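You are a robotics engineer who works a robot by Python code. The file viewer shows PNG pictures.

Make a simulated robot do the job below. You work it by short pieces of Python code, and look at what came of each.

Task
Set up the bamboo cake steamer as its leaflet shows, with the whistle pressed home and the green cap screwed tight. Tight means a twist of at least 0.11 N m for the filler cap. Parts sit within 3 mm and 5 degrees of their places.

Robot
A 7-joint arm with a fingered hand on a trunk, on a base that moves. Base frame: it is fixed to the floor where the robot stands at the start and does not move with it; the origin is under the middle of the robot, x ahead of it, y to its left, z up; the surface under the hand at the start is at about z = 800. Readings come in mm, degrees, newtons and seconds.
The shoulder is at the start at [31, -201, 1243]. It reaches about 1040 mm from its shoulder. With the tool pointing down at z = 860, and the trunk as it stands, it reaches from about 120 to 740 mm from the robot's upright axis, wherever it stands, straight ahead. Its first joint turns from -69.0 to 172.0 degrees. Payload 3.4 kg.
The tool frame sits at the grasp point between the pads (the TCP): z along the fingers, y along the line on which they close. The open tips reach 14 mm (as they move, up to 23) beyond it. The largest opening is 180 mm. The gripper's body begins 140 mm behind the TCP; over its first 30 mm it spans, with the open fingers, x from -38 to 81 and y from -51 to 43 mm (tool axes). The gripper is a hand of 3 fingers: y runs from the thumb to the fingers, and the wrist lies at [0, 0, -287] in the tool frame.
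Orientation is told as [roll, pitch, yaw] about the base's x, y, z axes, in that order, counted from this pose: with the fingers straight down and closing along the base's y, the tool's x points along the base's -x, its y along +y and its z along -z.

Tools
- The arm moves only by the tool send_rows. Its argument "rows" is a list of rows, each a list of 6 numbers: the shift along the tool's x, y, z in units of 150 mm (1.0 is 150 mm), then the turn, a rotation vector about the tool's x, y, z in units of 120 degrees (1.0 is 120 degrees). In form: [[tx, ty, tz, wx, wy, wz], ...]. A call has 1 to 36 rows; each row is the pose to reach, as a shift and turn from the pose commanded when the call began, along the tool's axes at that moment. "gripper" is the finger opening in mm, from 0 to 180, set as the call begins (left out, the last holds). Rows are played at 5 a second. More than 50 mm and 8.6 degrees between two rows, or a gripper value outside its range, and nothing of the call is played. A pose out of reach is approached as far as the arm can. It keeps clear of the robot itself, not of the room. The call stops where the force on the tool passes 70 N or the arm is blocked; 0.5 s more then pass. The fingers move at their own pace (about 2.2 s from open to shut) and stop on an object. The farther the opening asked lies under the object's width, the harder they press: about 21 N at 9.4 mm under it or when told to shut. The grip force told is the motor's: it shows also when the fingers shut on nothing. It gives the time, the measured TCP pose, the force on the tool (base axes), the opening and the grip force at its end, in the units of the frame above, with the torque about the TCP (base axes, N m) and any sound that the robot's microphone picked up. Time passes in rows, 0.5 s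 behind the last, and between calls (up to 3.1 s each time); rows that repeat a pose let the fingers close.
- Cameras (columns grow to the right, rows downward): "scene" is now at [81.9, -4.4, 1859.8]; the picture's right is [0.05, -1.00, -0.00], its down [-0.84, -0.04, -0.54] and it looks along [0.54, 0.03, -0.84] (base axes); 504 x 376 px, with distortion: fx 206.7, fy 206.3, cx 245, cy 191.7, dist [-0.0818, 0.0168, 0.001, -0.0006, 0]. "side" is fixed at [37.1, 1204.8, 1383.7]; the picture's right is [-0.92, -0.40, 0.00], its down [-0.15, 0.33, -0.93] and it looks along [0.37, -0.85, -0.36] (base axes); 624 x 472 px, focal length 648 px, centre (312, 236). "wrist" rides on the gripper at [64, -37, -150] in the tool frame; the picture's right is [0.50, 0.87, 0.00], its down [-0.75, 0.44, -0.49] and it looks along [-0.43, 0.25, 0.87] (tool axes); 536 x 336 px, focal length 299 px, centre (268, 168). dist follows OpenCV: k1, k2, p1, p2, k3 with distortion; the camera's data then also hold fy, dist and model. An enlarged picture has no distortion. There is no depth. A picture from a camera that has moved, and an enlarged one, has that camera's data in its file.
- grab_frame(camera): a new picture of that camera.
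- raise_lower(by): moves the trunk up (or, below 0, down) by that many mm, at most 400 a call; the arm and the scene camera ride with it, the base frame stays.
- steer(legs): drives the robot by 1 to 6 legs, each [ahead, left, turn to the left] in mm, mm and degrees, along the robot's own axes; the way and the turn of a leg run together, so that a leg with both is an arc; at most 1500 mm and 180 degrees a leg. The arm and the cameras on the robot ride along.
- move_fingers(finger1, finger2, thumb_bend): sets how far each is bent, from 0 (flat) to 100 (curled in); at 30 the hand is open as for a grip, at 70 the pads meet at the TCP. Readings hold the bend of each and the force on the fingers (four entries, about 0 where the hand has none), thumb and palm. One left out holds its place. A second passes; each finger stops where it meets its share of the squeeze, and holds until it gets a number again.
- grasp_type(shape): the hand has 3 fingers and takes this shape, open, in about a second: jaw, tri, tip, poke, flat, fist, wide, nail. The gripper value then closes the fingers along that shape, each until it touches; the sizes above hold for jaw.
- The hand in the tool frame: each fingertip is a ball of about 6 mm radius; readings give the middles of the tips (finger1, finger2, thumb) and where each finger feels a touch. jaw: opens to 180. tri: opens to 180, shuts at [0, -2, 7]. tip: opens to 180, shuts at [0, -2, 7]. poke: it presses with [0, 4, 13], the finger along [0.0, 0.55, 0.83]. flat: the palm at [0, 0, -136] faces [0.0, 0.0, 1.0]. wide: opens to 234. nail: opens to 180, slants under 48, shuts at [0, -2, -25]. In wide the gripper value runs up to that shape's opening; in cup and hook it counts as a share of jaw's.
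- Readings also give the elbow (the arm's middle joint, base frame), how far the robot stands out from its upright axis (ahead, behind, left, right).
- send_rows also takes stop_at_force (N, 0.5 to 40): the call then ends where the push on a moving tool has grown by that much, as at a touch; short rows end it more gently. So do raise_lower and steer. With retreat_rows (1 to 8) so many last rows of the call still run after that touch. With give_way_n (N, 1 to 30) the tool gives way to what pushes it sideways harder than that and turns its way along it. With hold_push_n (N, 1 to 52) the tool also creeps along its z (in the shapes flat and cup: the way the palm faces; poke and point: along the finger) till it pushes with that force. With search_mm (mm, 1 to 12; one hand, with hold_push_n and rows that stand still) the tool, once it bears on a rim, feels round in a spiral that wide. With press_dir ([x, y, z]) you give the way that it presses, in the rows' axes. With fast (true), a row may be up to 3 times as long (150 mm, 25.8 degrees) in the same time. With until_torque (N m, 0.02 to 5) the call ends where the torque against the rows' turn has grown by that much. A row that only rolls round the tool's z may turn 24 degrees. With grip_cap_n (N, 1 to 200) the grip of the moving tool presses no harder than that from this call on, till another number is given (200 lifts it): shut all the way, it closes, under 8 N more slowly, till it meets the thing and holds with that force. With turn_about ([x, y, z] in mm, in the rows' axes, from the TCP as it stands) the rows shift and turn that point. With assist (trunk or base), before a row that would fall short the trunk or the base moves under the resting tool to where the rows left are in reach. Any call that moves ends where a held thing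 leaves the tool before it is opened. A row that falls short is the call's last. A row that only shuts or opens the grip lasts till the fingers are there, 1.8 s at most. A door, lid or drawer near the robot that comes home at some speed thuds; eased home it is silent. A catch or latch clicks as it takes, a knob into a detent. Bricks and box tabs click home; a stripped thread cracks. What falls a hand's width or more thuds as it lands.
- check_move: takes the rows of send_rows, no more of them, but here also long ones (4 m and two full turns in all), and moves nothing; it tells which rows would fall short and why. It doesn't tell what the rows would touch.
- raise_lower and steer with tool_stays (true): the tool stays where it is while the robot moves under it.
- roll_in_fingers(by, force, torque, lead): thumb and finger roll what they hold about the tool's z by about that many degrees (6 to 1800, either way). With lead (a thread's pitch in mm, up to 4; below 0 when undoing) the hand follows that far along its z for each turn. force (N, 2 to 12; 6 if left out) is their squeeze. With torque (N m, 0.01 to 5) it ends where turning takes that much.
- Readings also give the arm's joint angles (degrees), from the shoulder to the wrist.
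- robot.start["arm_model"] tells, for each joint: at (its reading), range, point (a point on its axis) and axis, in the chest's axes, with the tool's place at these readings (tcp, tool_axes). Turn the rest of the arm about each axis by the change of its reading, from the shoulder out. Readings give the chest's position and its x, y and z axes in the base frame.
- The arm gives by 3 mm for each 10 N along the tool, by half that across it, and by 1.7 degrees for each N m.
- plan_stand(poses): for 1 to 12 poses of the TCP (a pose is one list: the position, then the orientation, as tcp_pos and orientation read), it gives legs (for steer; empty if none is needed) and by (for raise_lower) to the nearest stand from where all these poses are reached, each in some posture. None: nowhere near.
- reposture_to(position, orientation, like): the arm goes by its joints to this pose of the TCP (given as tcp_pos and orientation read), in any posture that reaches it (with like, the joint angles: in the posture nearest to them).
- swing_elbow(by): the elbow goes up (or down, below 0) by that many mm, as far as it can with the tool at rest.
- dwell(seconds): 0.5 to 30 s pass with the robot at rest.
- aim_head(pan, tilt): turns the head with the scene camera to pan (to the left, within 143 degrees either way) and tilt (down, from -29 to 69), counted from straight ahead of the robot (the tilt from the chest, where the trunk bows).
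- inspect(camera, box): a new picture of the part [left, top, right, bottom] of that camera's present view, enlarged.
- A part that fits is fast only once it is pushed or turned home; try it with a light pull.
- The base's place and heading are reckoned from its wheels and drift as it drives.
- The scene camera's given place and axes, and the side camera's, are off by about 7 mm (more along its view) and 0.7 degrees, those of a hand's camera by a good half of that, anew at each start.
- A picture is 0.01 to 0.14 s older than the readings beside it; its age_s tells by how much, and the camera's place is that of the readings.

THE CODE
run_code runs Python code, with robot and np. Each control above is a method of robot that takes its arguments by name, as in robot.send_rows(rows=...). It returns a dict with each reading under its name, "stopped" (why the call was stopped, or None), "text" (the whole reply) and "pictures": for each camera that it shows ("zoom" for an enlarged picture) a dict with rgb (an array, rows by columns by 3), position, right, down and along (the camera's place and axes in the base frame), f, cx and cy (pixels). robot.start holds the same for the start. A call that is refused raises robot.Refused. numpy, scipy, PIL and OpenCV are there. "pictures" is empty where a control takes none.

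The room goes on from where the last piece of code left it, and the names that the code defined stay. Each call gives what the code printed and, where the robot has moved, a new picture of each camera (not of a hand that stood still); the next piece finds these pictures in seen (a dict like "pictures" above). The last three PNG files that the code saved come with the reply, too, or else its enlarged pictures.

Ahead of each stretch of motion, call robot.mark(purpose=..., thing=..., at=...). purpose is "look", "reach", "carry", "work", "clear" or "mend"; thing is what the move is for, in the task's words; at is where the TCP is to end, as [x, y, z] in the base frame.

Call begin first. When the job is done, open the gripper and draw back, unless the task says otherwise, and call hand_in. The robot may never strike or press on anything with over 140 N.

Request:
begin()

```text
The code runs in /workdir/runs/start0.
clock: 0.0
tcp_pos: [491.0, -184.4, 1105.0]
orientation: [0.0, 0.0, 0.0]
contact_force: [0.2, -0.7, 0.5]
moment: [0.02, -0.02, -0.01]
finger_gap: 180.1
gripper_force: 0.0
shape: jaw
bend: [30.0, 30.0, 30.0]
finger forces: [0.0, 0.0, 0.1, 0.0, 0.0, 0.0]
fingertips: [[82.8, 48.1, 7.0], [-82.4, 47.7, 7.3], [0.0, -95.8, 7.4]]
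joint angles: [89.1, 45.6, -62.6, 98.7, -88.5, 115.4, 142.9]
elbow: [318.9, -454.3, 1242.7]
trunk travel left (down, up): [-350.0, 192.0]
robot x, y, heading: [1.9, 0.4, 0.3]
stands out: [600.0, 255.0, 235.0, 546.0]
chest position: [15.2, -4.9, 1243.7]
chest axes: [[0.9992, 0.0002, -0.0394], [0.0, 1.0, 0.0044], [0.0394, -0.0043, 0.9992]]
head pan, tilt: [2.9, 57.4]
at 0 s; pictures: scene, wrist, side
```

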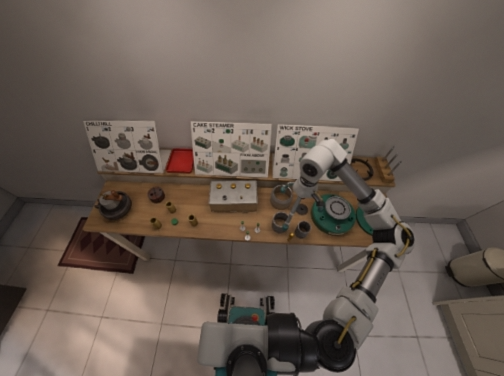

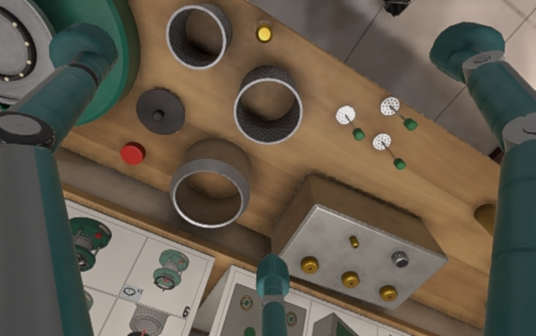

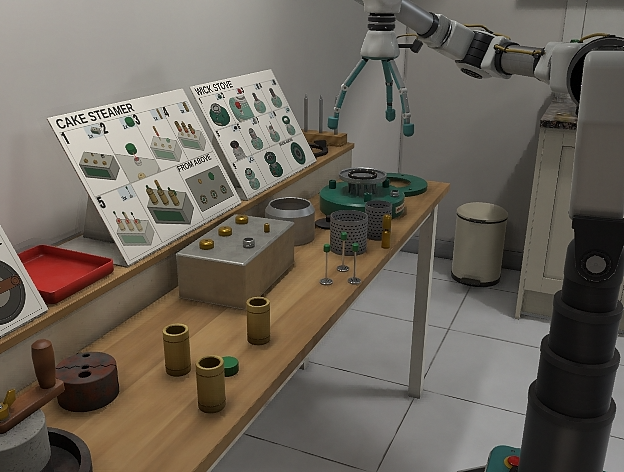

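```python
from PIL import Image
import json
def save(p,name,scale=1):
    im=Image.fromarray(np.asarray(p['rgb']).astype(np.uint8))
    if scale!=1: im=im.resize((int(im.width*scale),int(im.height*scale)),Image.LANCZOS)
    im.save(name)
def insp(cam,box,name,scale=1):
    r=robot.inspect(camera=cam,box=box)
    p=r['pictures']['zoom']; save(p,name,scale); return p
z1=insp('scene',[186,116,276,182],'a.png')
z2=insp('side',[40,80,250,270],'b.png')
print({k:(v if k!='rgb' else v.shape) for k,v in z1.items()})
print(robot.start.keys())
print(robot.start['arm_model'])
for c,p in robot.start['pictures'].items(): print(c,{k:(v if k!='rgb' else v.shape) for k,v in p.items()})
```

```text
{'position': array([  81.9,   -4.4, 1859.8]), 'right': array([ 0.0509, -0.9987, -0.0045]), 'down': array([-0.8427, -0.0405, -0.5368]), 'along': array([ 0.5359,  0.0311, -0.8437]), 'f': 1137.8, 'cx': 330.5, 'cy': 427.7, 'age_s': 0.023, 'rgb': (376, 504, 3)}
dict_keys(['stopped', 'text', 'clock', 'tcp_pos', 'orientation', 'contact_force', 'moment', 'finger_gap', 'gripper_force', 'shape', 'bend', 'finger forces', 'fingertips', 'joint angles', 'elbow', 'trunk travel left (down, up)', 'robot x, y, heading', 'stands out', 'chest position', 'chest axes', 'head pan, tilt', 'pictures', 'arm_model'])
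{'at': [89.05, 45.62, -62.59, 98.74, -88.49, 115.37, 142.89], 'range': [[-66.0, 170.0], [-23.0, 147.0], [-147.0, 147.0], [2.0, 144.0], [-164.0, 164.0], [-115.0, 115.0], [-172.0, 172.0]], 'point': [[16.1, -120.6, 1.0], [16.1, -195.6, 1.3], [96.8, -278.1, 0.6], [305.7, -450.6, 13.4], [390.9, -388.0, 65.9], [465.3, -173.0, 170.8], [467.6, -173.5, 115.8]], 'axis': [[-0.0002, -1.0, 0.0043], [-0.0134, -0.0043, -0.9999], [0.6992, -0.7149, -0.0063], [-0.3171, -0.318, 0.8935], [0.527, 0.7242, 0.4448], [-0.7966, 0.6033, -0.0384], [0.0418, -0.0084, -0.9991]], 'slides': [False, False, False, False, False, False, False], 'tcp': [477.3, -175.4, -116.2], 'tool_axes': [[-0.9991, -0.0001, -0.0418], [0.0002, 1.0, -0.0084], [0.0418, -0.0084, -0.9991]]}
scene {'position': array([  81.9,   -4.4, 1859.8]), 'right': array([ 0.0509, -0.9987, -0.0045]), 'down': array([-0.8427, -0.0405, -0.5368]), 'along': array([ 0.5359,  0.0311, -0.8437]), 'f': 206.7, 'cx': 245.0, 'cy': 191.7, 'fy': 206.3, 'dist': array([-0.0818,  0.0168,  0.001 , -0.0006,  0.    ]), 'model': 'radial', 'age_s': 0.023, 'rgb': (376, 504, 3)}
wrist {'position': array([ 426.2, -223.5, 1254.7]), 'right': array([-0.5004,  0.8659,  0.0011]), 'down': array([0.7541, 0.4352, 0.492 ]), 'along': array([ 0.4255,  0.247 , -0.8706]), 'f': 298.9, 'cx': 268.0, 'cy': 168.0, 'age_s': 0.044, 'rgb': (336, 536, 3)}
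side {'position': array([  37.1, 1204.8, 1383.7]), 'right': array([-0.9157, -0.4018,  0.    ]), 'down': array([-0.1451,  0.3307, -0.9325]), 'along': array([ 0.3746, -0.8539, -0.3612]), 'f': 648.4, 'cx': 312.0, 'cy': 236.0, 'age_s': 0.018, 'rgb': (472, 624, 3)}
at 0 s; pictures: a.png, b.png
```

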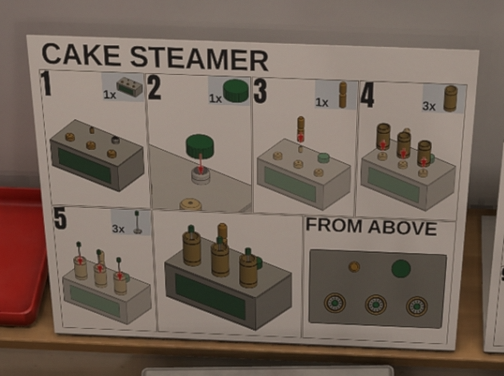

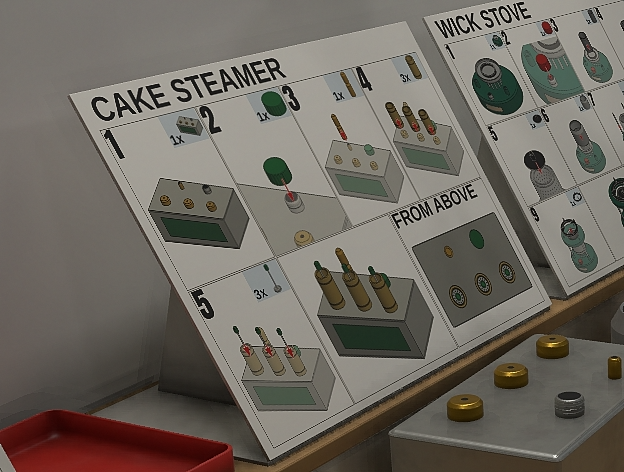

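```python
z=insp('scene',[210,124,254,157],'a.png',2)
z=insp('scene',[228,124,272,157],'b.png',2)
z=insp('scene',[192,148,236,181],'c.png',2)
```

```text
at 0 s; pictures: a.png, b.png, c.png
```

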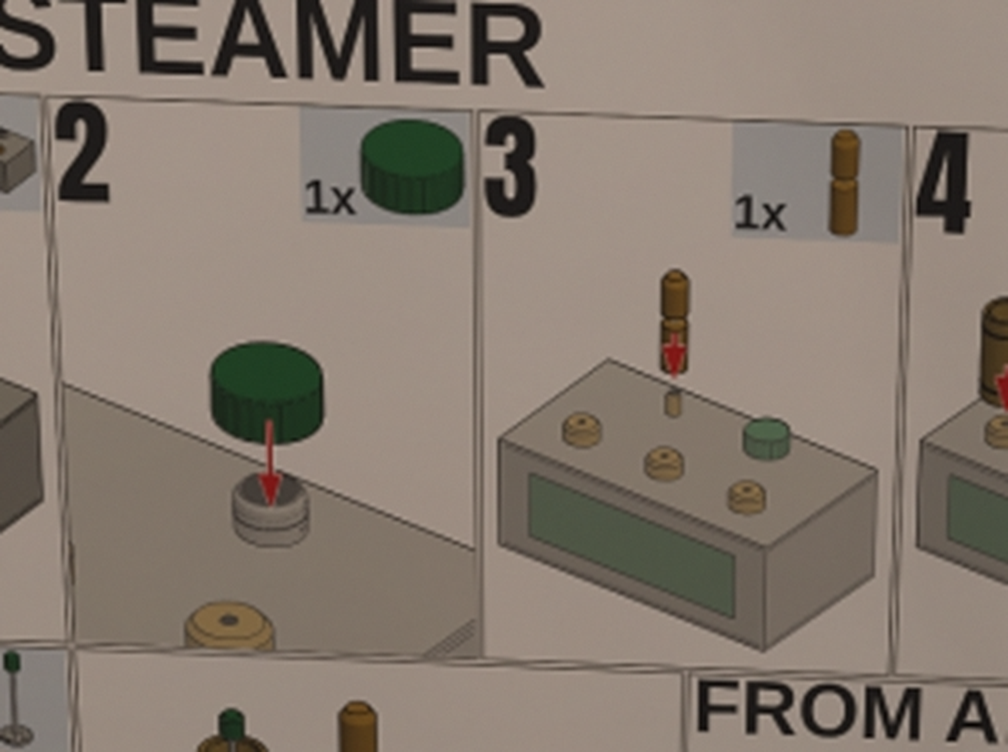

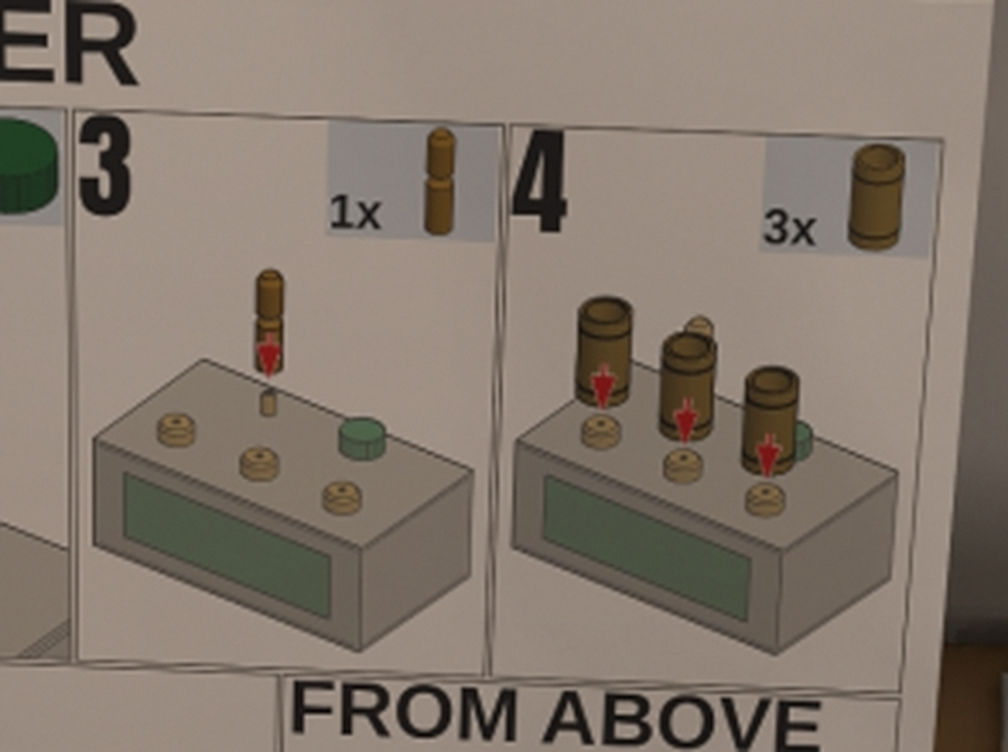

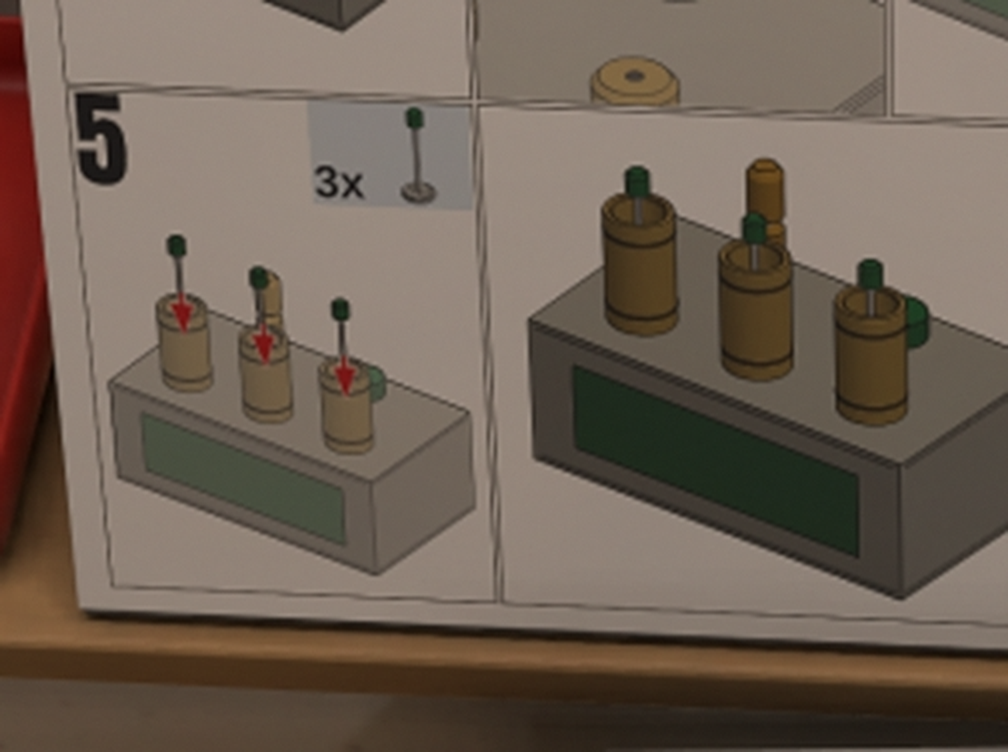

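```python
z=insp('side',[100,95,205,174],'a.png',1.6)
z=insp('side',[100,175,205,254],'b.png',1.6)
z=insp('side',[150,150,255,229],'c.png',1.6)
```

```text
at 0 s; pictures: a.png, b.png, c.png
```

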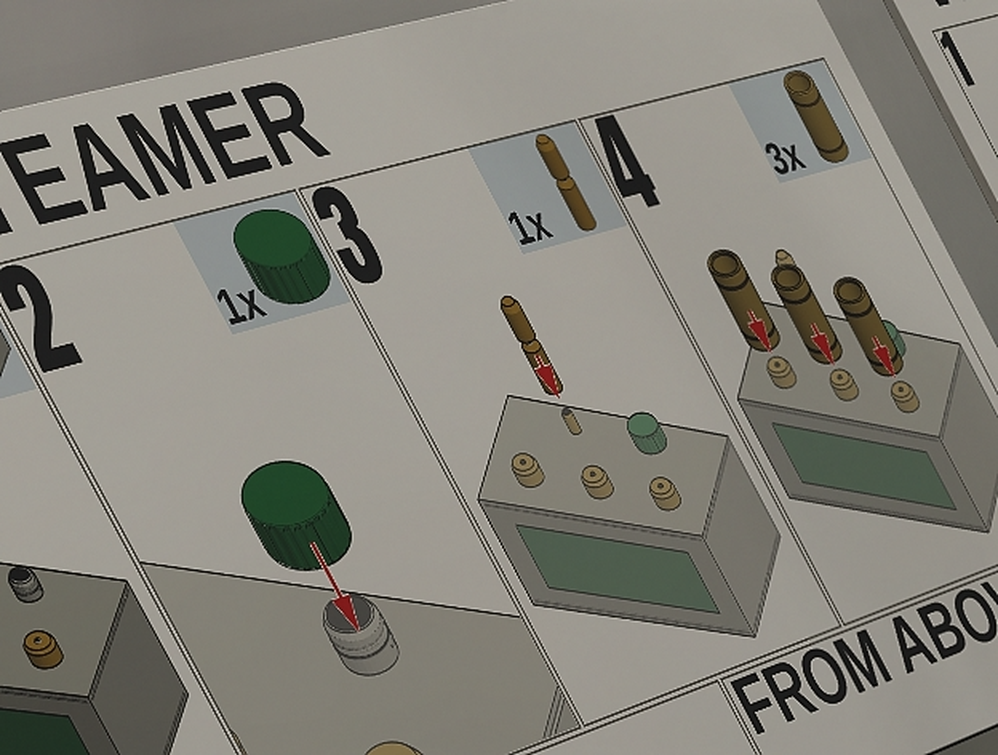

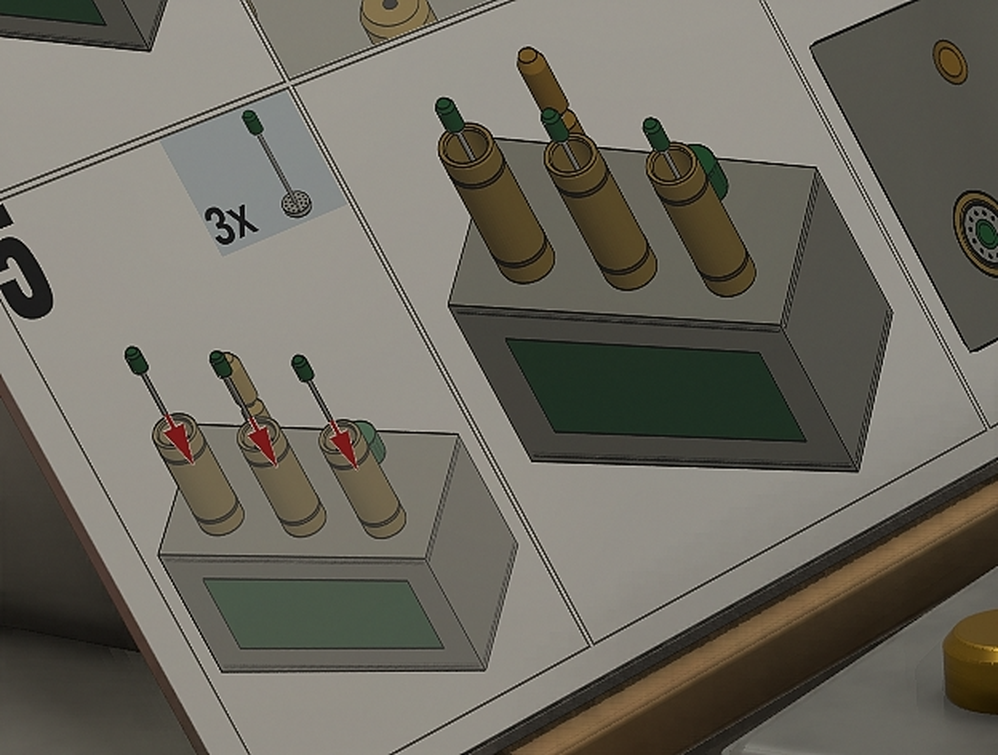

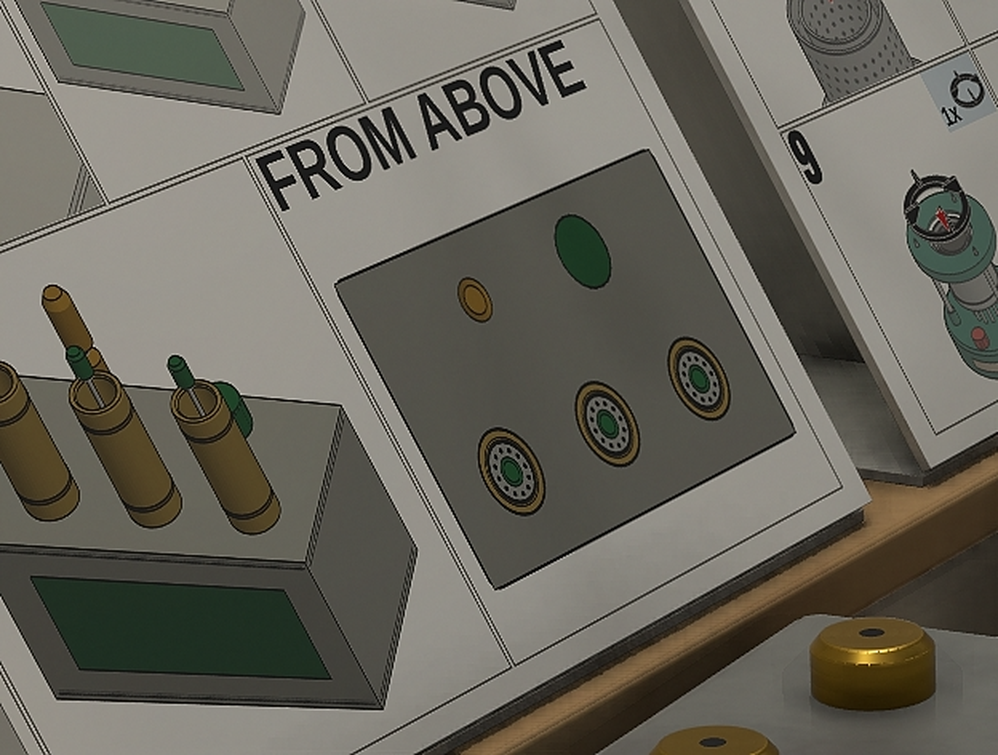

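```python
z=insp('side',[170,200,310,306],'a.png',1.6)
z=insp('side',[300,195,420,290],'b.png',1.6)
z=insp('side',[140,290,300,420],'c.png',1.6)
```

```text
at 0 s; pictures: a.png, b.png, c.png
```

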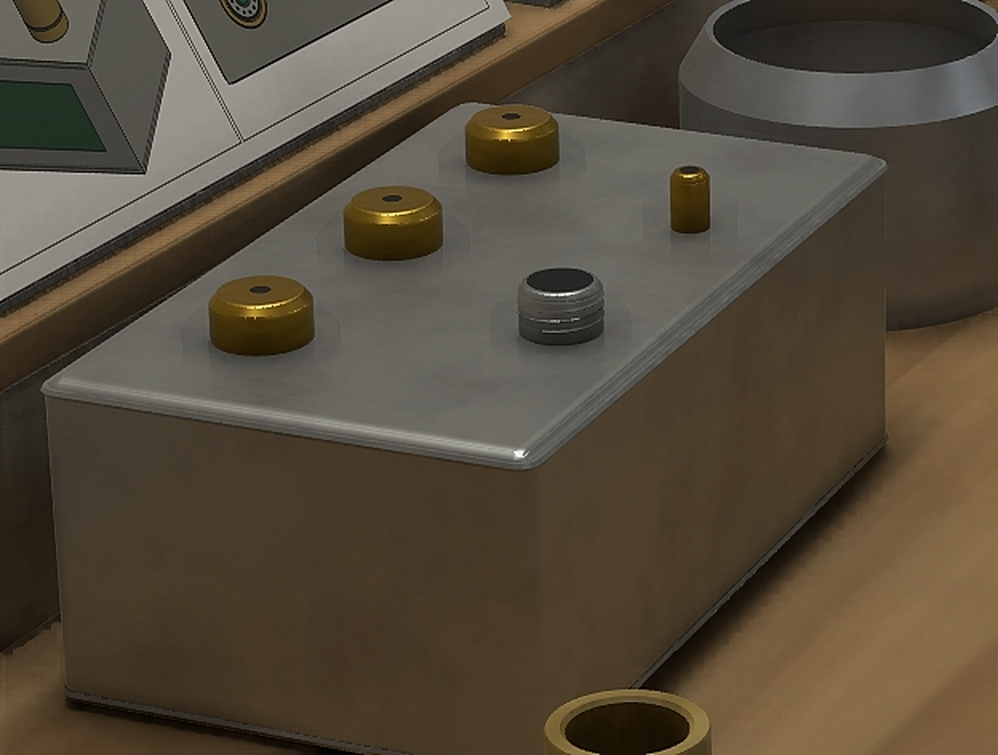

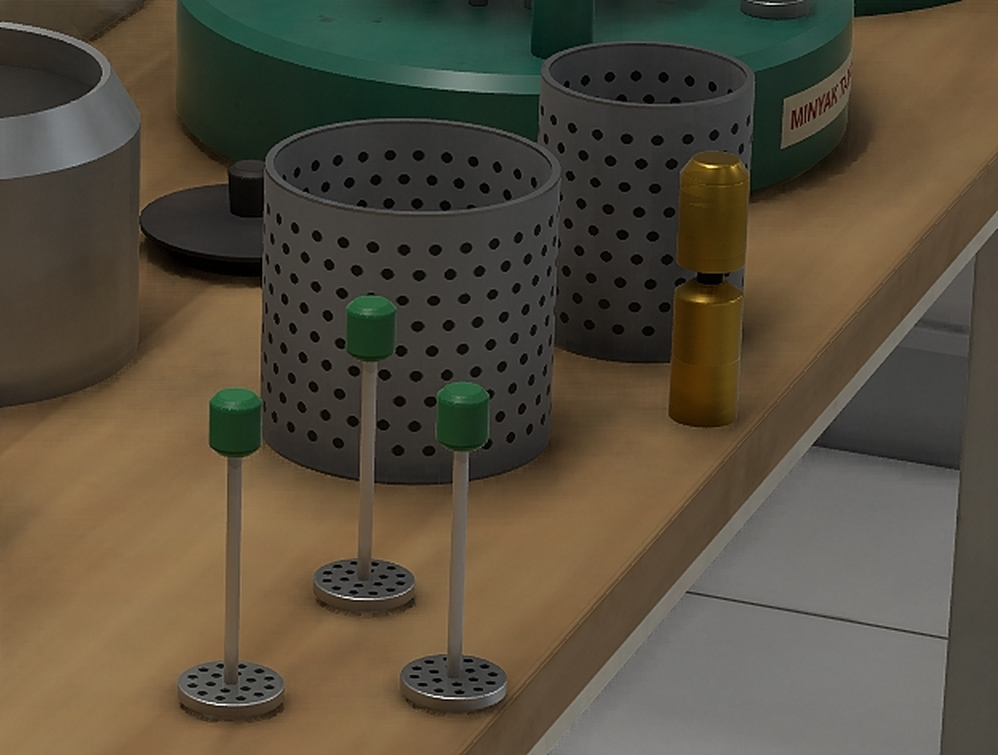

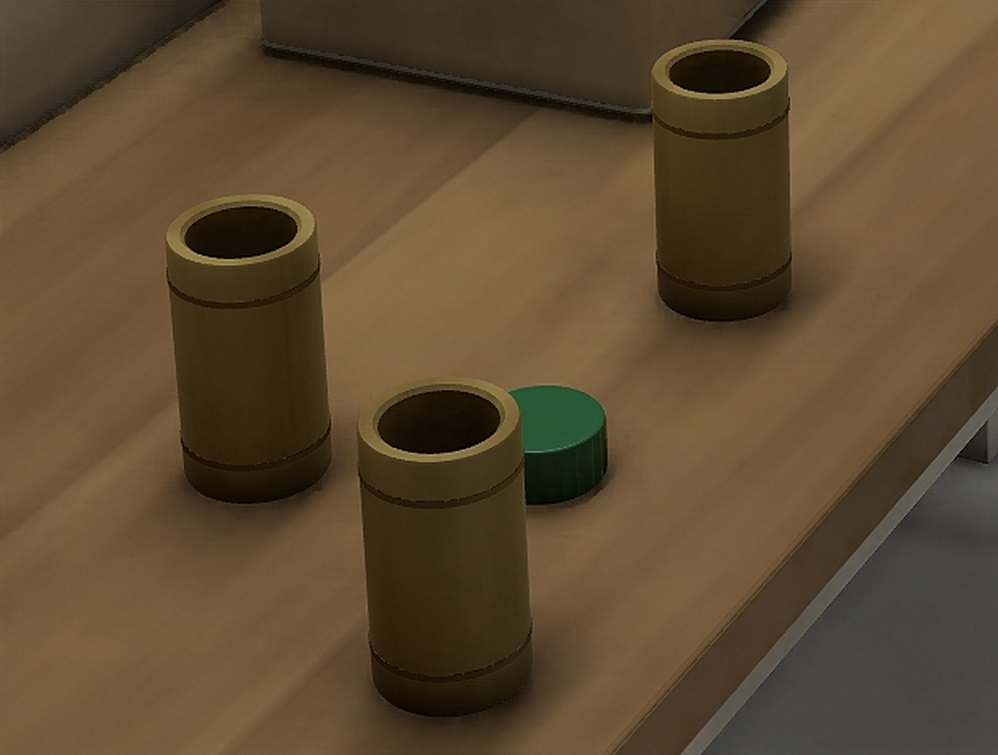

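```python
S1=insp('scene',[200,170,270,222],'a.png',2)
S2=insp('scene',[232,200,302,252],'b.png',2)
S3=insp('scene',[140,190,210,242],'c.png',2)
for s in (S1,S2,S3): print(s['f'],s['cx'],s['cy'],s['rgb'].shape,s['position'],s['along'])
```

```text
1482.9 324.1 157.2 (376, 504, 3) [  81.9   -4.4 1859.8] [ 0.5359  0.0311 -0.8437]
1471.4 92.7 -59.4 (376, 504, 3) [  81.9   -4.4 1859.8] [ 0.5359  0.0311 -0.8437]
1437.8 747.9 15.0 (376, 504, 3) [  81.9   -4.4 1859.8] [ 0.5359  0.0311 -0.8437]
at 0 s; pictures: a.png, b.png, c.png
```

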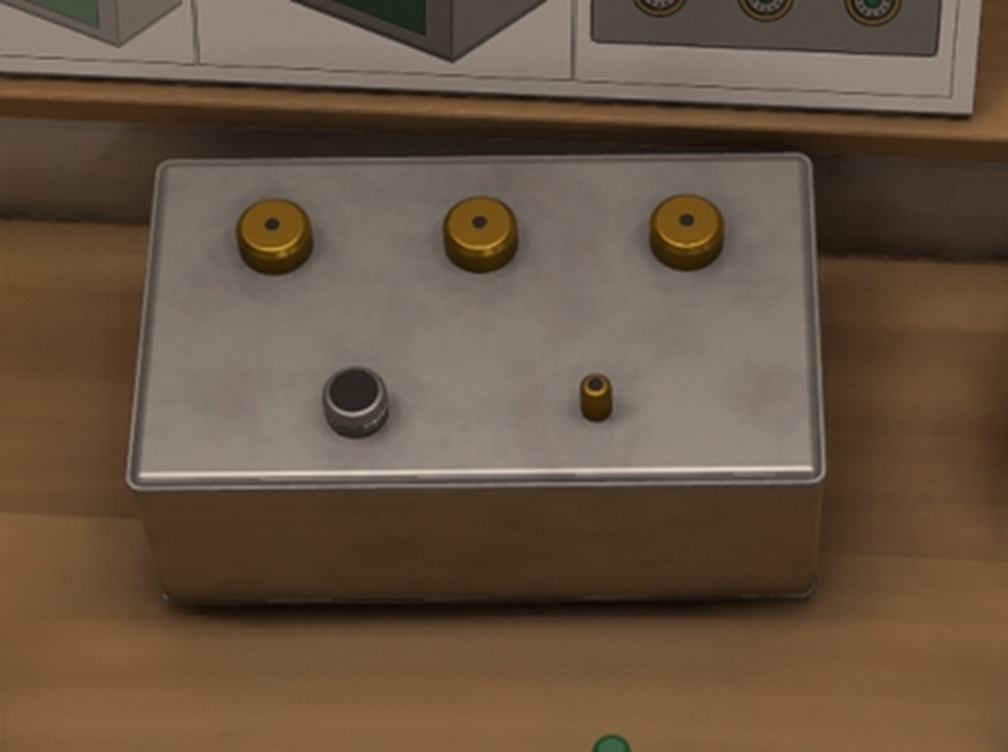

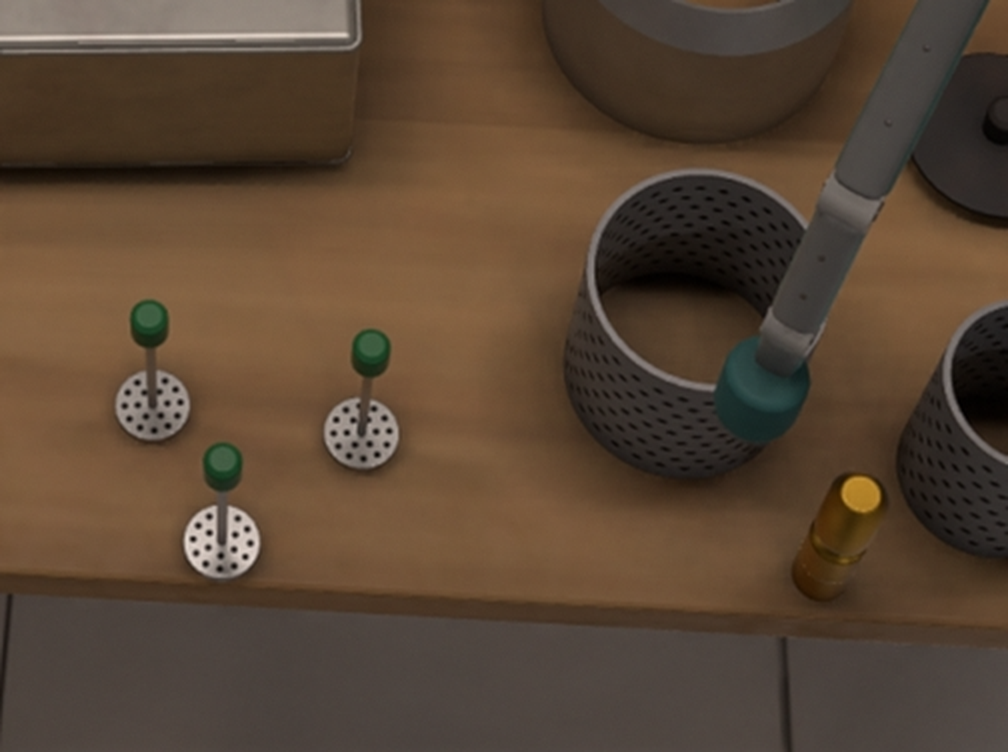

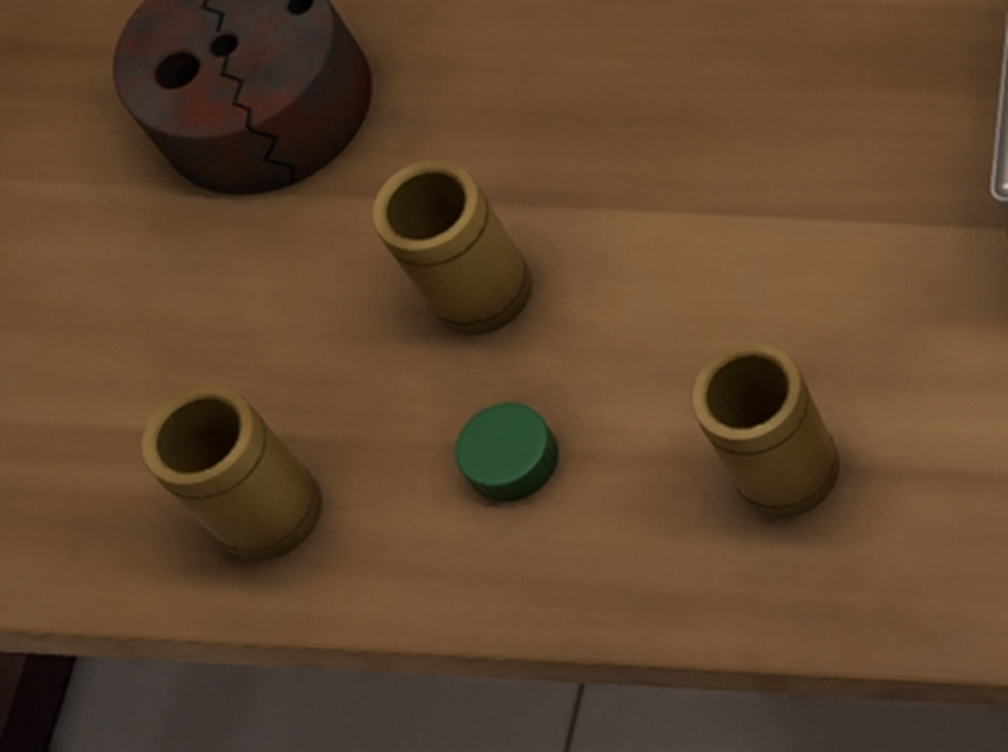

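```python
W1=insp('wrist',[260,190,470,322],'a.png',2)
W2=insp('wrist',[310,85,450,173],'b.png',2)
W3=insp('wrist',[215,0,315,63],'c.png',2)
for s in (W1,W2,W3): print(s['f'],s['cx'],s['cy'],s['rgb'].shape,s['position'],s['along'])
```

```text
760.8 21.1 -56.0 (336, 536, 3) [ 426.2 -223.5 1254.7] [ 0.4255  0.247  -0.8706]
1141.1 -159.6 316.9 (336, 536, 3) [ 426.2 -223.5 1254.7] [ 0.4255  0.247  -0.8706]
1594.0 284.0 896.0 (336, 536, 3) [ 426.2 -223.5 1254.7] [ 0.4255  0.247  -0.8706]
at 0 s; pictures: a.png, b.png, c.png
```

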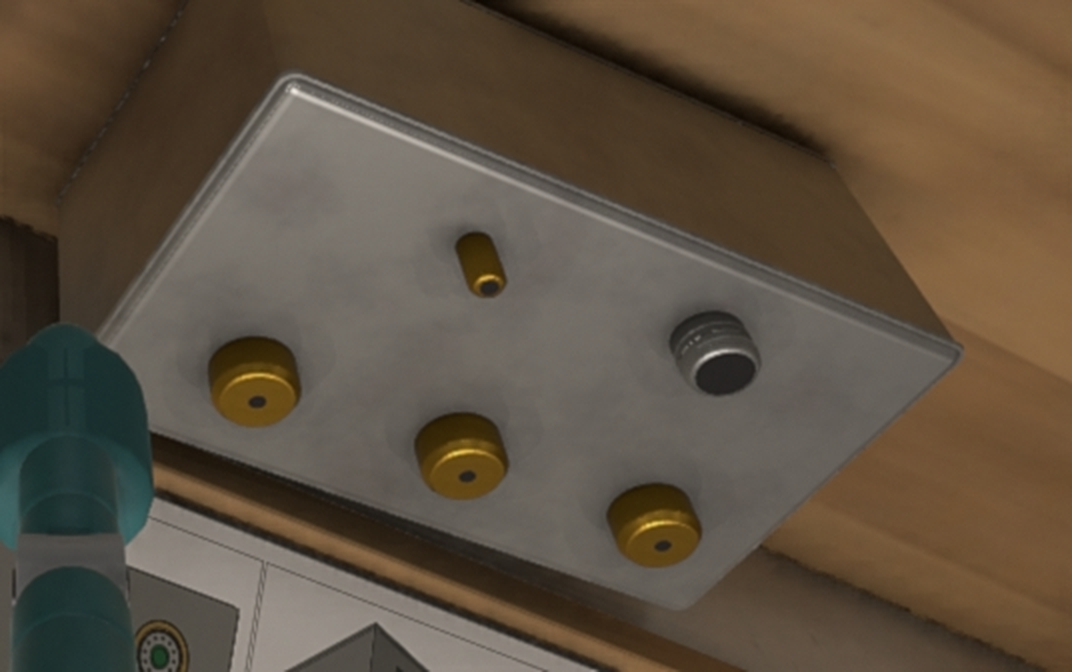

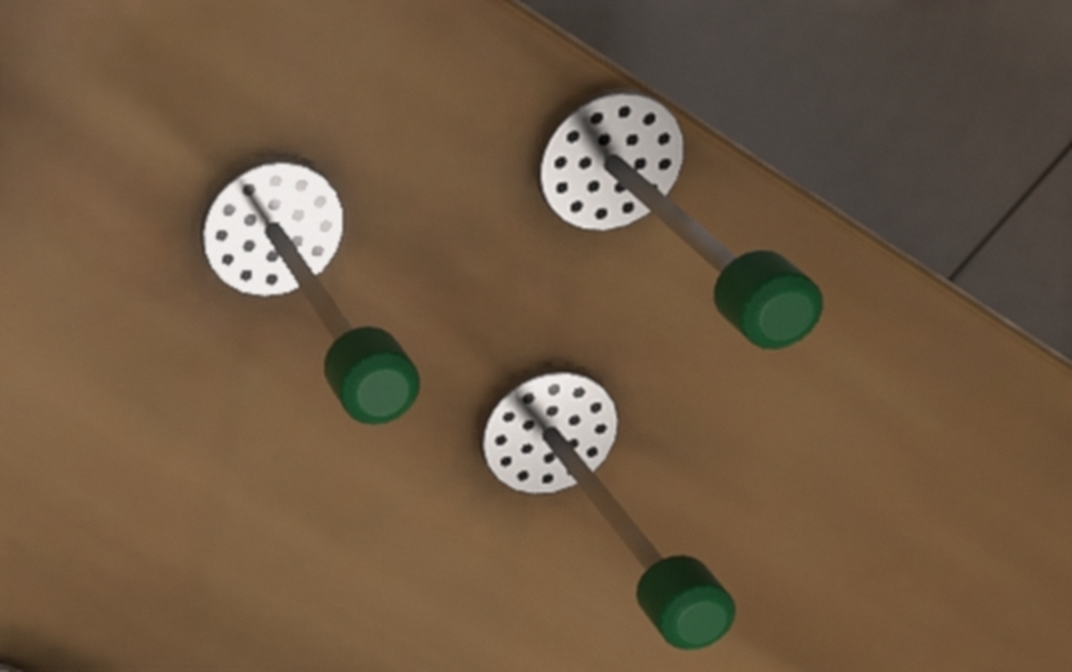

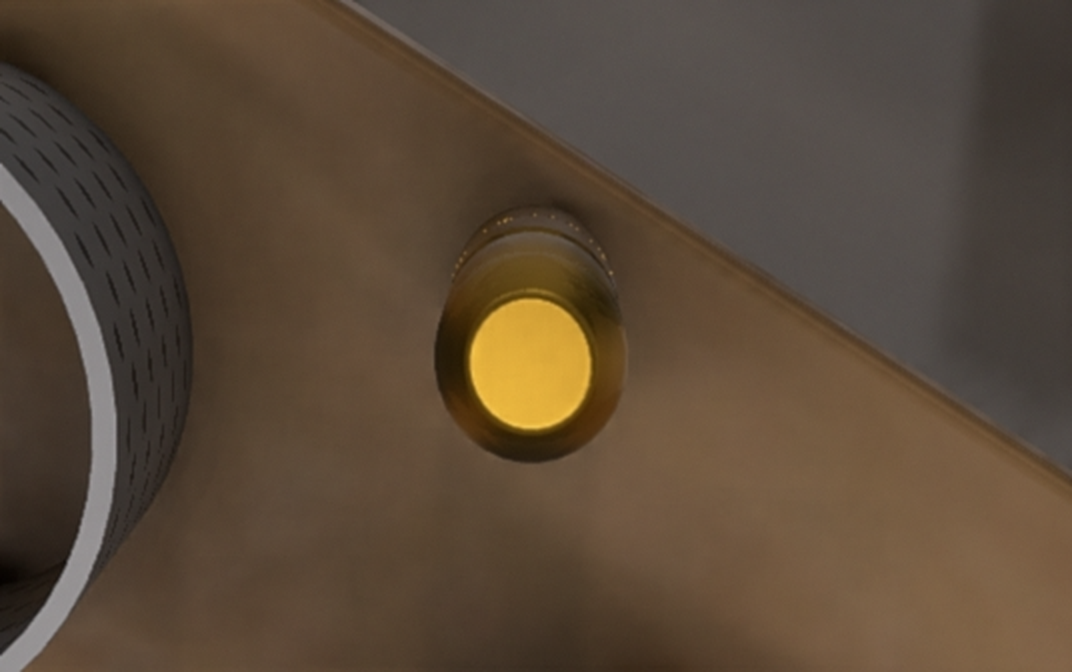

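```python
D1=insp('side',[170,200,310,306],'a.png',2)
D2=insp('side',[300,195,420,290],'b.png',2)
D3=insp('side',[140,290,300,420],'c.png',2)
for s in (D1,D2,D3): print(s['f'],s['cx'],s['cy'],s['rgb'].shape,s['position'],s['along'])
```

```text
2887.2 632.6 160.3 (472, 624, 3) [  37.1 1204.8 1383.7] [ 0.3746 -0.8539 -0.3612]
3221.5 73.5 203.7 (472, 624, 3) [  37.1 1204.8 1383.7] [ 0.3746 -0.8539 -0.3612]
2354.2 646.0 -196.1 (472, 624, 3) [  37.1 1204.8 1383.7] [ 0.3746 -0.8539 -0.3612]
at 0 s; pictures: a.png, b.png, c.png
```

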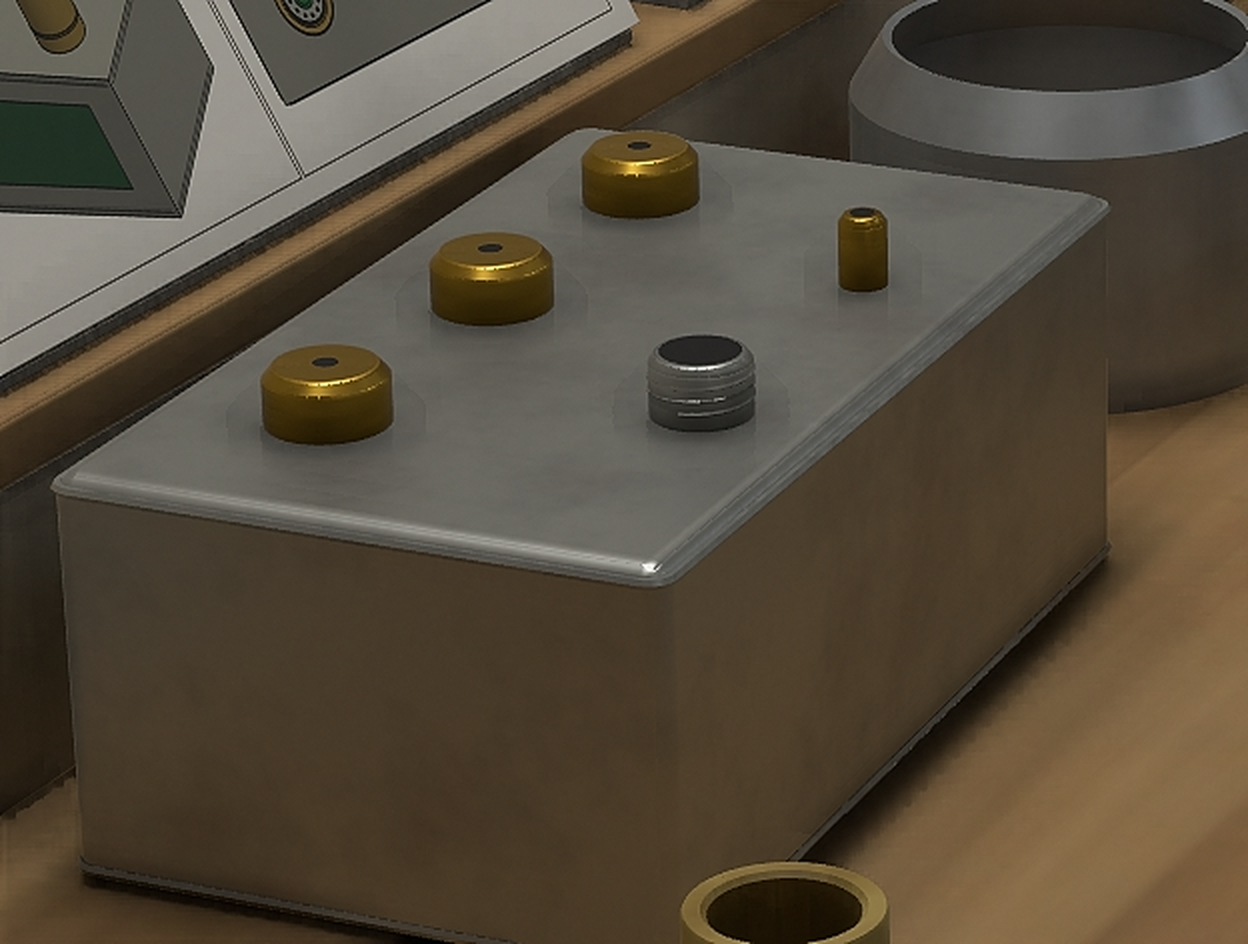

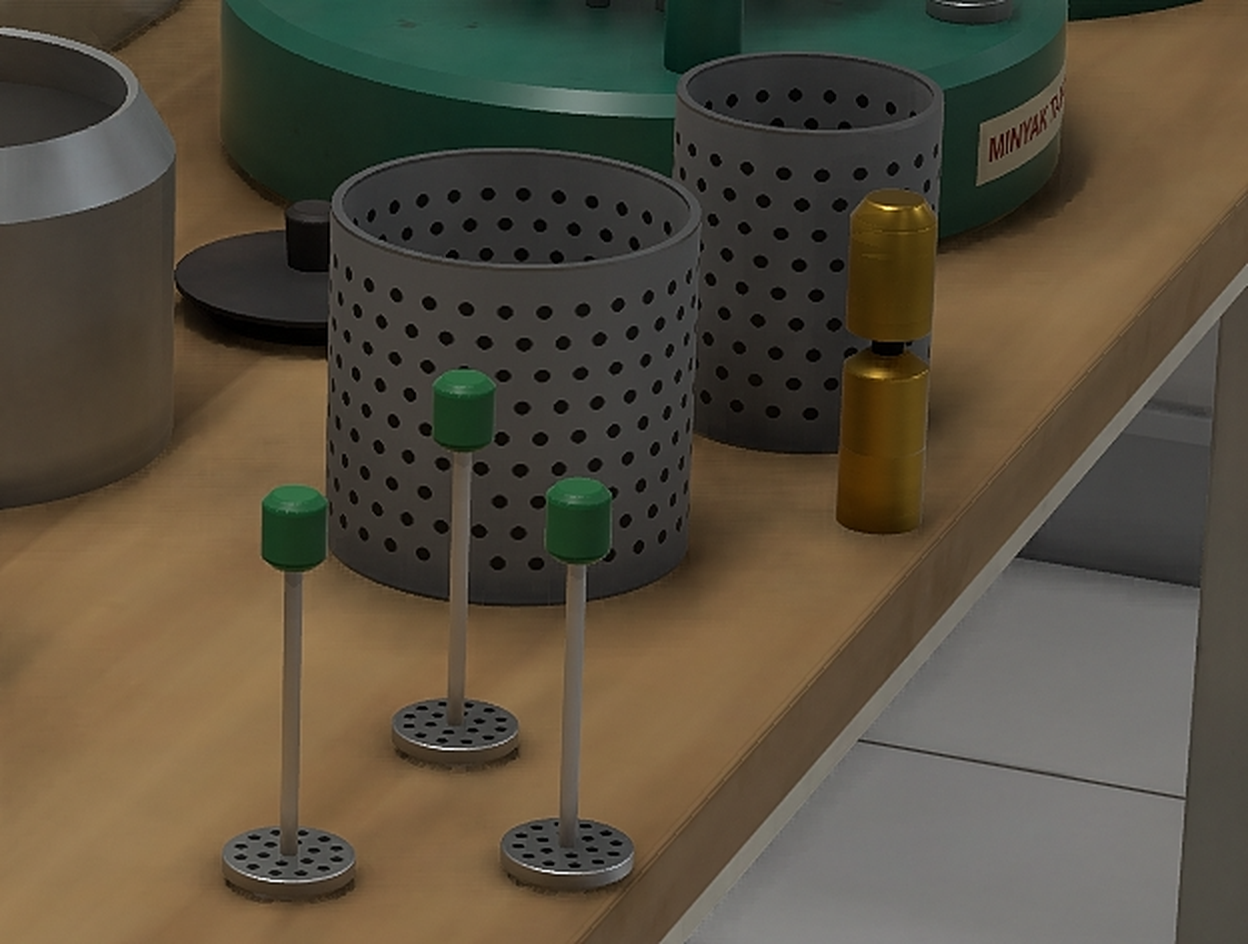

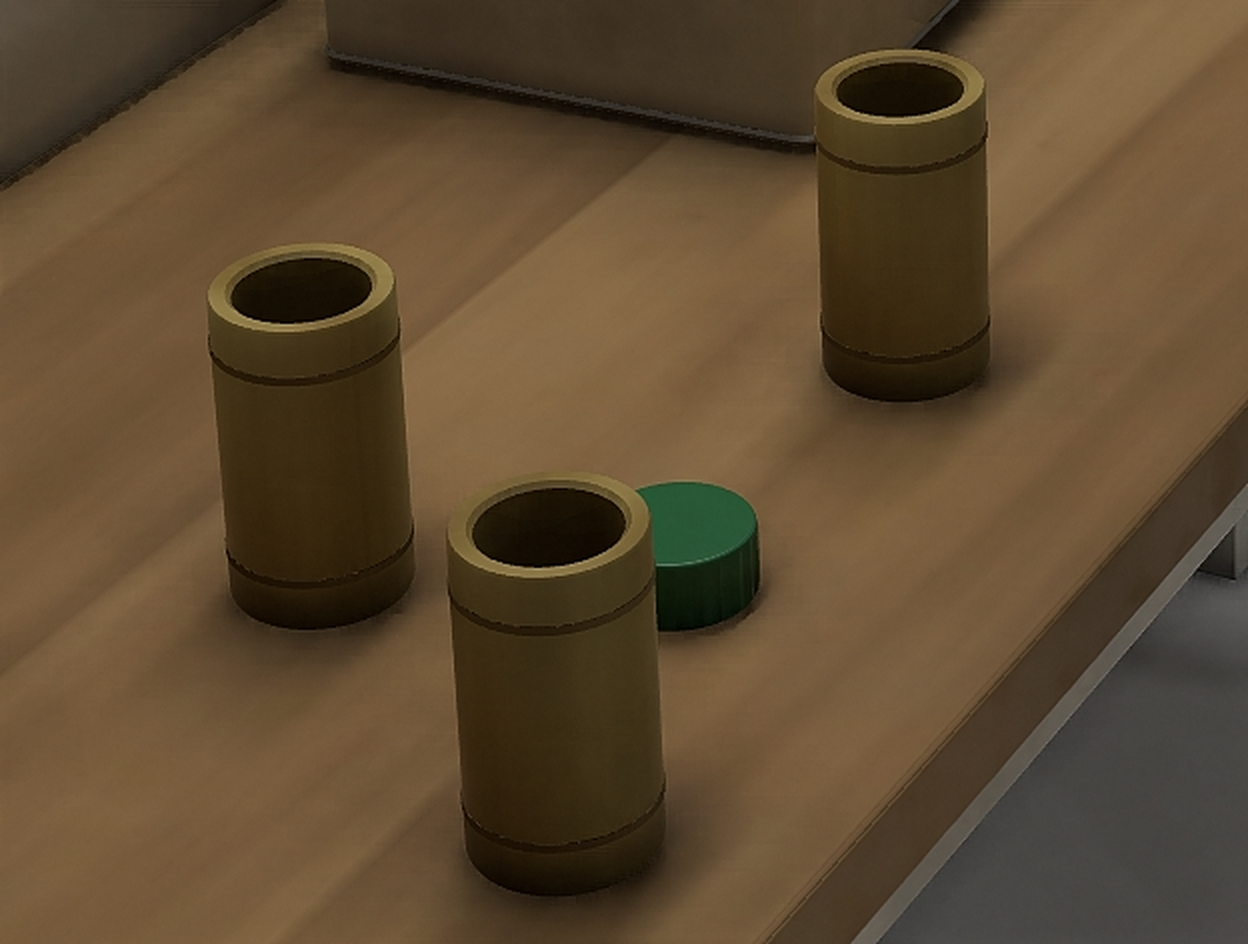

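```python
from scipy.optimize import least_squares
from scipy.spatial.transform import Rotation as Rot
np.set_printoptions(precision=2,suppress=True,linewidth=160)
R0=np.diag([-1.,1,-1])
def Rof(o): return Rot.from_euler('xyz',o,degrees=True).as_matrix()@R0
def camR(p): 
    M=np.array([p['right'],p['down'],p['along']]).T
    U,_,V=np.linalg.svd(M); return U@V
# observations: (cam name, picture, point name, u, v) in picture pixels (edge-origin)
OBS=[]
def add(cam,p,d,s=2,w=1):
    for k,(u,v) in d.items(): OBS.append((cam,p,k,u/s,v/s,w))
add('scene',S1,dict(N1=(272,225),N2=(479,222),N3=(686,220),K=(355,388),P=(595.5,383.5)))
add('wrist',W1,dict(N3=(257,402),N2=(467,476),N1=(662,546),K=(725,373),P=(489,288)))
add('side',D1,dict(N1=(325,362),N2=(490,247),N3=(638,145),K=(700,350),P=(862,212)))
add('scene',S2,dict(A=(149,315),Ad=(153,405),B=(222,459),Bd=(222,541),C=(371,346),Cd=(361,433),W=(860,494)))
add('wrist',W2,dict(C=(380,392),Cd=(273,229),B=(784,316),Bd=(612,161),A=(699,623),Ad=(550,433)))
add('side',D2,dict(A=(294,494),Ad=(289,852),B=(579,486),Bd=(567,845),C=(464,378),Cd=(455,724),W=(893,198)))
add('wrist',W3,dict(W=(530,364)))
add('scene',S3,dict(T1=(748,392),T2=(426,205),T3=(198,435),G=(503,445)))
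add('side',D3,dict(T1=(901,86),T2=(302,287),T3=(549,524),G=(683,523)))
CAMS=['scene','side','wrist']
COR={c:np.zeros(6) for c in CAMS}
def campose(cam,p,cor=None):
    c=(cor or COR)[cam]; R=camR(p)
    return np.array(p['position'])+R@c[:3], R@Rot.from_rotvec(np.radians(c[3:])).as_matrix()
def proj(cam,p,X,cor=None):
    C,R=campose(cam,p,cor); x=(np.asarray(X)-C)@R
    return np.stack([p['cx']+p['f']*x[...,0]/x[...,2],p['cy']+p['f']*x[...,1]/x[...,2]],-1)
def ray(cam,p,u,v,cor=None):
    C,R=campose(cam,p,cor); d=R@np.array([(u-p['cx'])/p['f'],(v-p['cy'])/p['f'],1]); return C,d/np.linalg.norm(d)
def onz(cam,p,u,v,z,s=1):
    C,d=ray(cam,p,u/s,v/s); return C+d*(z-C[2])/d[2]
def tri(rs):
    A=sum(np.eye(3)-np.outer(d,d) for C,d in rs); b=sum((np.eye(3)-np.outer(d,d))@C for C,d in rs); return np.linalg.solve(A,b)
PT={}
def bundle(extra=None,verbose=True):
    names=sorted({o[2] for o in OBS})
    X0=[PT[n] if n in PT else tri([ray(o[0],o[1],o[3],o[4]) for o in OBS if o[2]==n]) for n in names]
    def un(x):
        return {c:x[6*i:6*i+6] for i,c in enumerate(CAMS)},{n:x[18+3*i:21+3*i] for i,n in enumerate(names)}
    def res(x):
        cor,P=un(x); r=[]
        for cam,p,k,u,v,w in OBS:
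            e=(proj(cam,p,P[k],cor)-[u,v]); dist=np.linalg.norm(P[k]-p['position'])
            r+=list(e/p['f']*dist/0.3*w)
        for c in CAMS:
            s=.55 if c=='wrist' else 1
            r+=list(cor[c][:3]/(np.array([4,4,6])*s))+list(cor[c][3:]/(0.45*s))
        for grp in (['N1','N2','N3'],['A','B','C'],['Ad','Bd','Cd'],['T1','T2','T3']):
            z=np.array([P[n][2] for n in grp]); r+=list((z-z.mean())/0.15)
        for n in 'ABC': r+=list((P[n][:2]-P[n+'d'][:2])/0.2)
        if extra: r+=list(extra(P,cor))
        return np.array(r)
    s=least_squares(res,np.r_[np.concatenate([COR[c] for c in CAMS]),np.concatenate(X0)])
    cor,P=un(s.x); COR.update(cor); PT.update(P)
    cov=np.linalg.inv(s.jac.T@s.jac); sd=np.sqrt(np.diag(cov))
    if verbose:
        print('cost',s.cost,len(s.fun)); 
        for c in CAMS: print(c,cor[c])
        for i,n in enumerate(names): print(n,P[n],sd[18+3*i:21+3*i])
    return s
s=bundle()
print(np.round(s.fun[:2*len(OBS)]*0.3,2))
```

```text
cost 18.895741765711502 124
scene [-1.38  0.02 -1.13 -0.09 -0.32 -0.19]
side [ 0.54 -0.7   0.86  0.43  0.06 -0.4 ]
wrist [-0.24 -0.08  0.26 -0.29 -0.03  0.15]
A [511.6   41.76 889.84] [2.23 2.12 3.02]
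Ad [511.5   41.72 807.27] [2.26 2.13 3.26]
B [458.9   12.87 889.86] [2.18 2.07 3.02]
Bd [458.88  12.83 807.22] [2.21 2.08 3.26]
C [504.28 -37.84 889.8 ] [2.25 2.09 3.03]
Cd [504.29 -37.81 807.2 ] [2.27 2.11 3.27]
G [526.41 421.95 818.71] [2.37 2.77 3.11]
K [638.98 144.87 917.51] [2.39 2.3  2.99]
N1 [712.18 184.74 916.5 ] [2.56 2.44 3.03]
N2 [717.22 105.23 916.58] [2.57 2.35 3.03]
N3 [722.41  25.8  916.57] [2.6  2.3  3.04]
P [644.46  55.62 920.6 ] [2.42 2.22 3.  ]
T1 [528.49 311.51 876.61] [2.26 2.49 2.96]
T2 [601.27 453.31 876.65] [2.46 2.88 2.96]
T3 [500.01 513.56 876.62] [2.37 2.97 2.95]
W [ 459.78 -208.29  885.06] [2.3 2.2 3.2]
[ 0.14 -0.34  0.12  0.01  0.07 -0.11 -0.26  0.91 -0.11  0.28  0.07 -0.07  0.03  0.09  0.23 -0.09 -0.44  0.47 -0.14  0.03  0.07 -0.02  0.01  0.21 -0.    0.09
 -0.11 -0.24 -0.13 -0.17 -0.07 -0.03 -0.08 -0.29  0.07 -0.05 -0.15  0.1   0.09 -0.35  0.06 -0.1   0.14  0.08  0.25 -0.14  0.08 -0.09  0.02 -0.17 -0.09  0.09
  0.01 -0.25 -0.06 -0.12  0.03 -0.09 -0.04  0.2  -0.08  0.06 -0.   -0.08  0.02  0.02  0.   -0.09  0.13  0.03  0.05  0.23 -0.06 -0.18  0.02 -0.16 -0.04 -0.11
  0.06  0.34  0.17  0.03  0.13  0.19  0.11  0.03 -0.31 -0.18]
at 0 s; pictures: none, as the robot has not moved
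```

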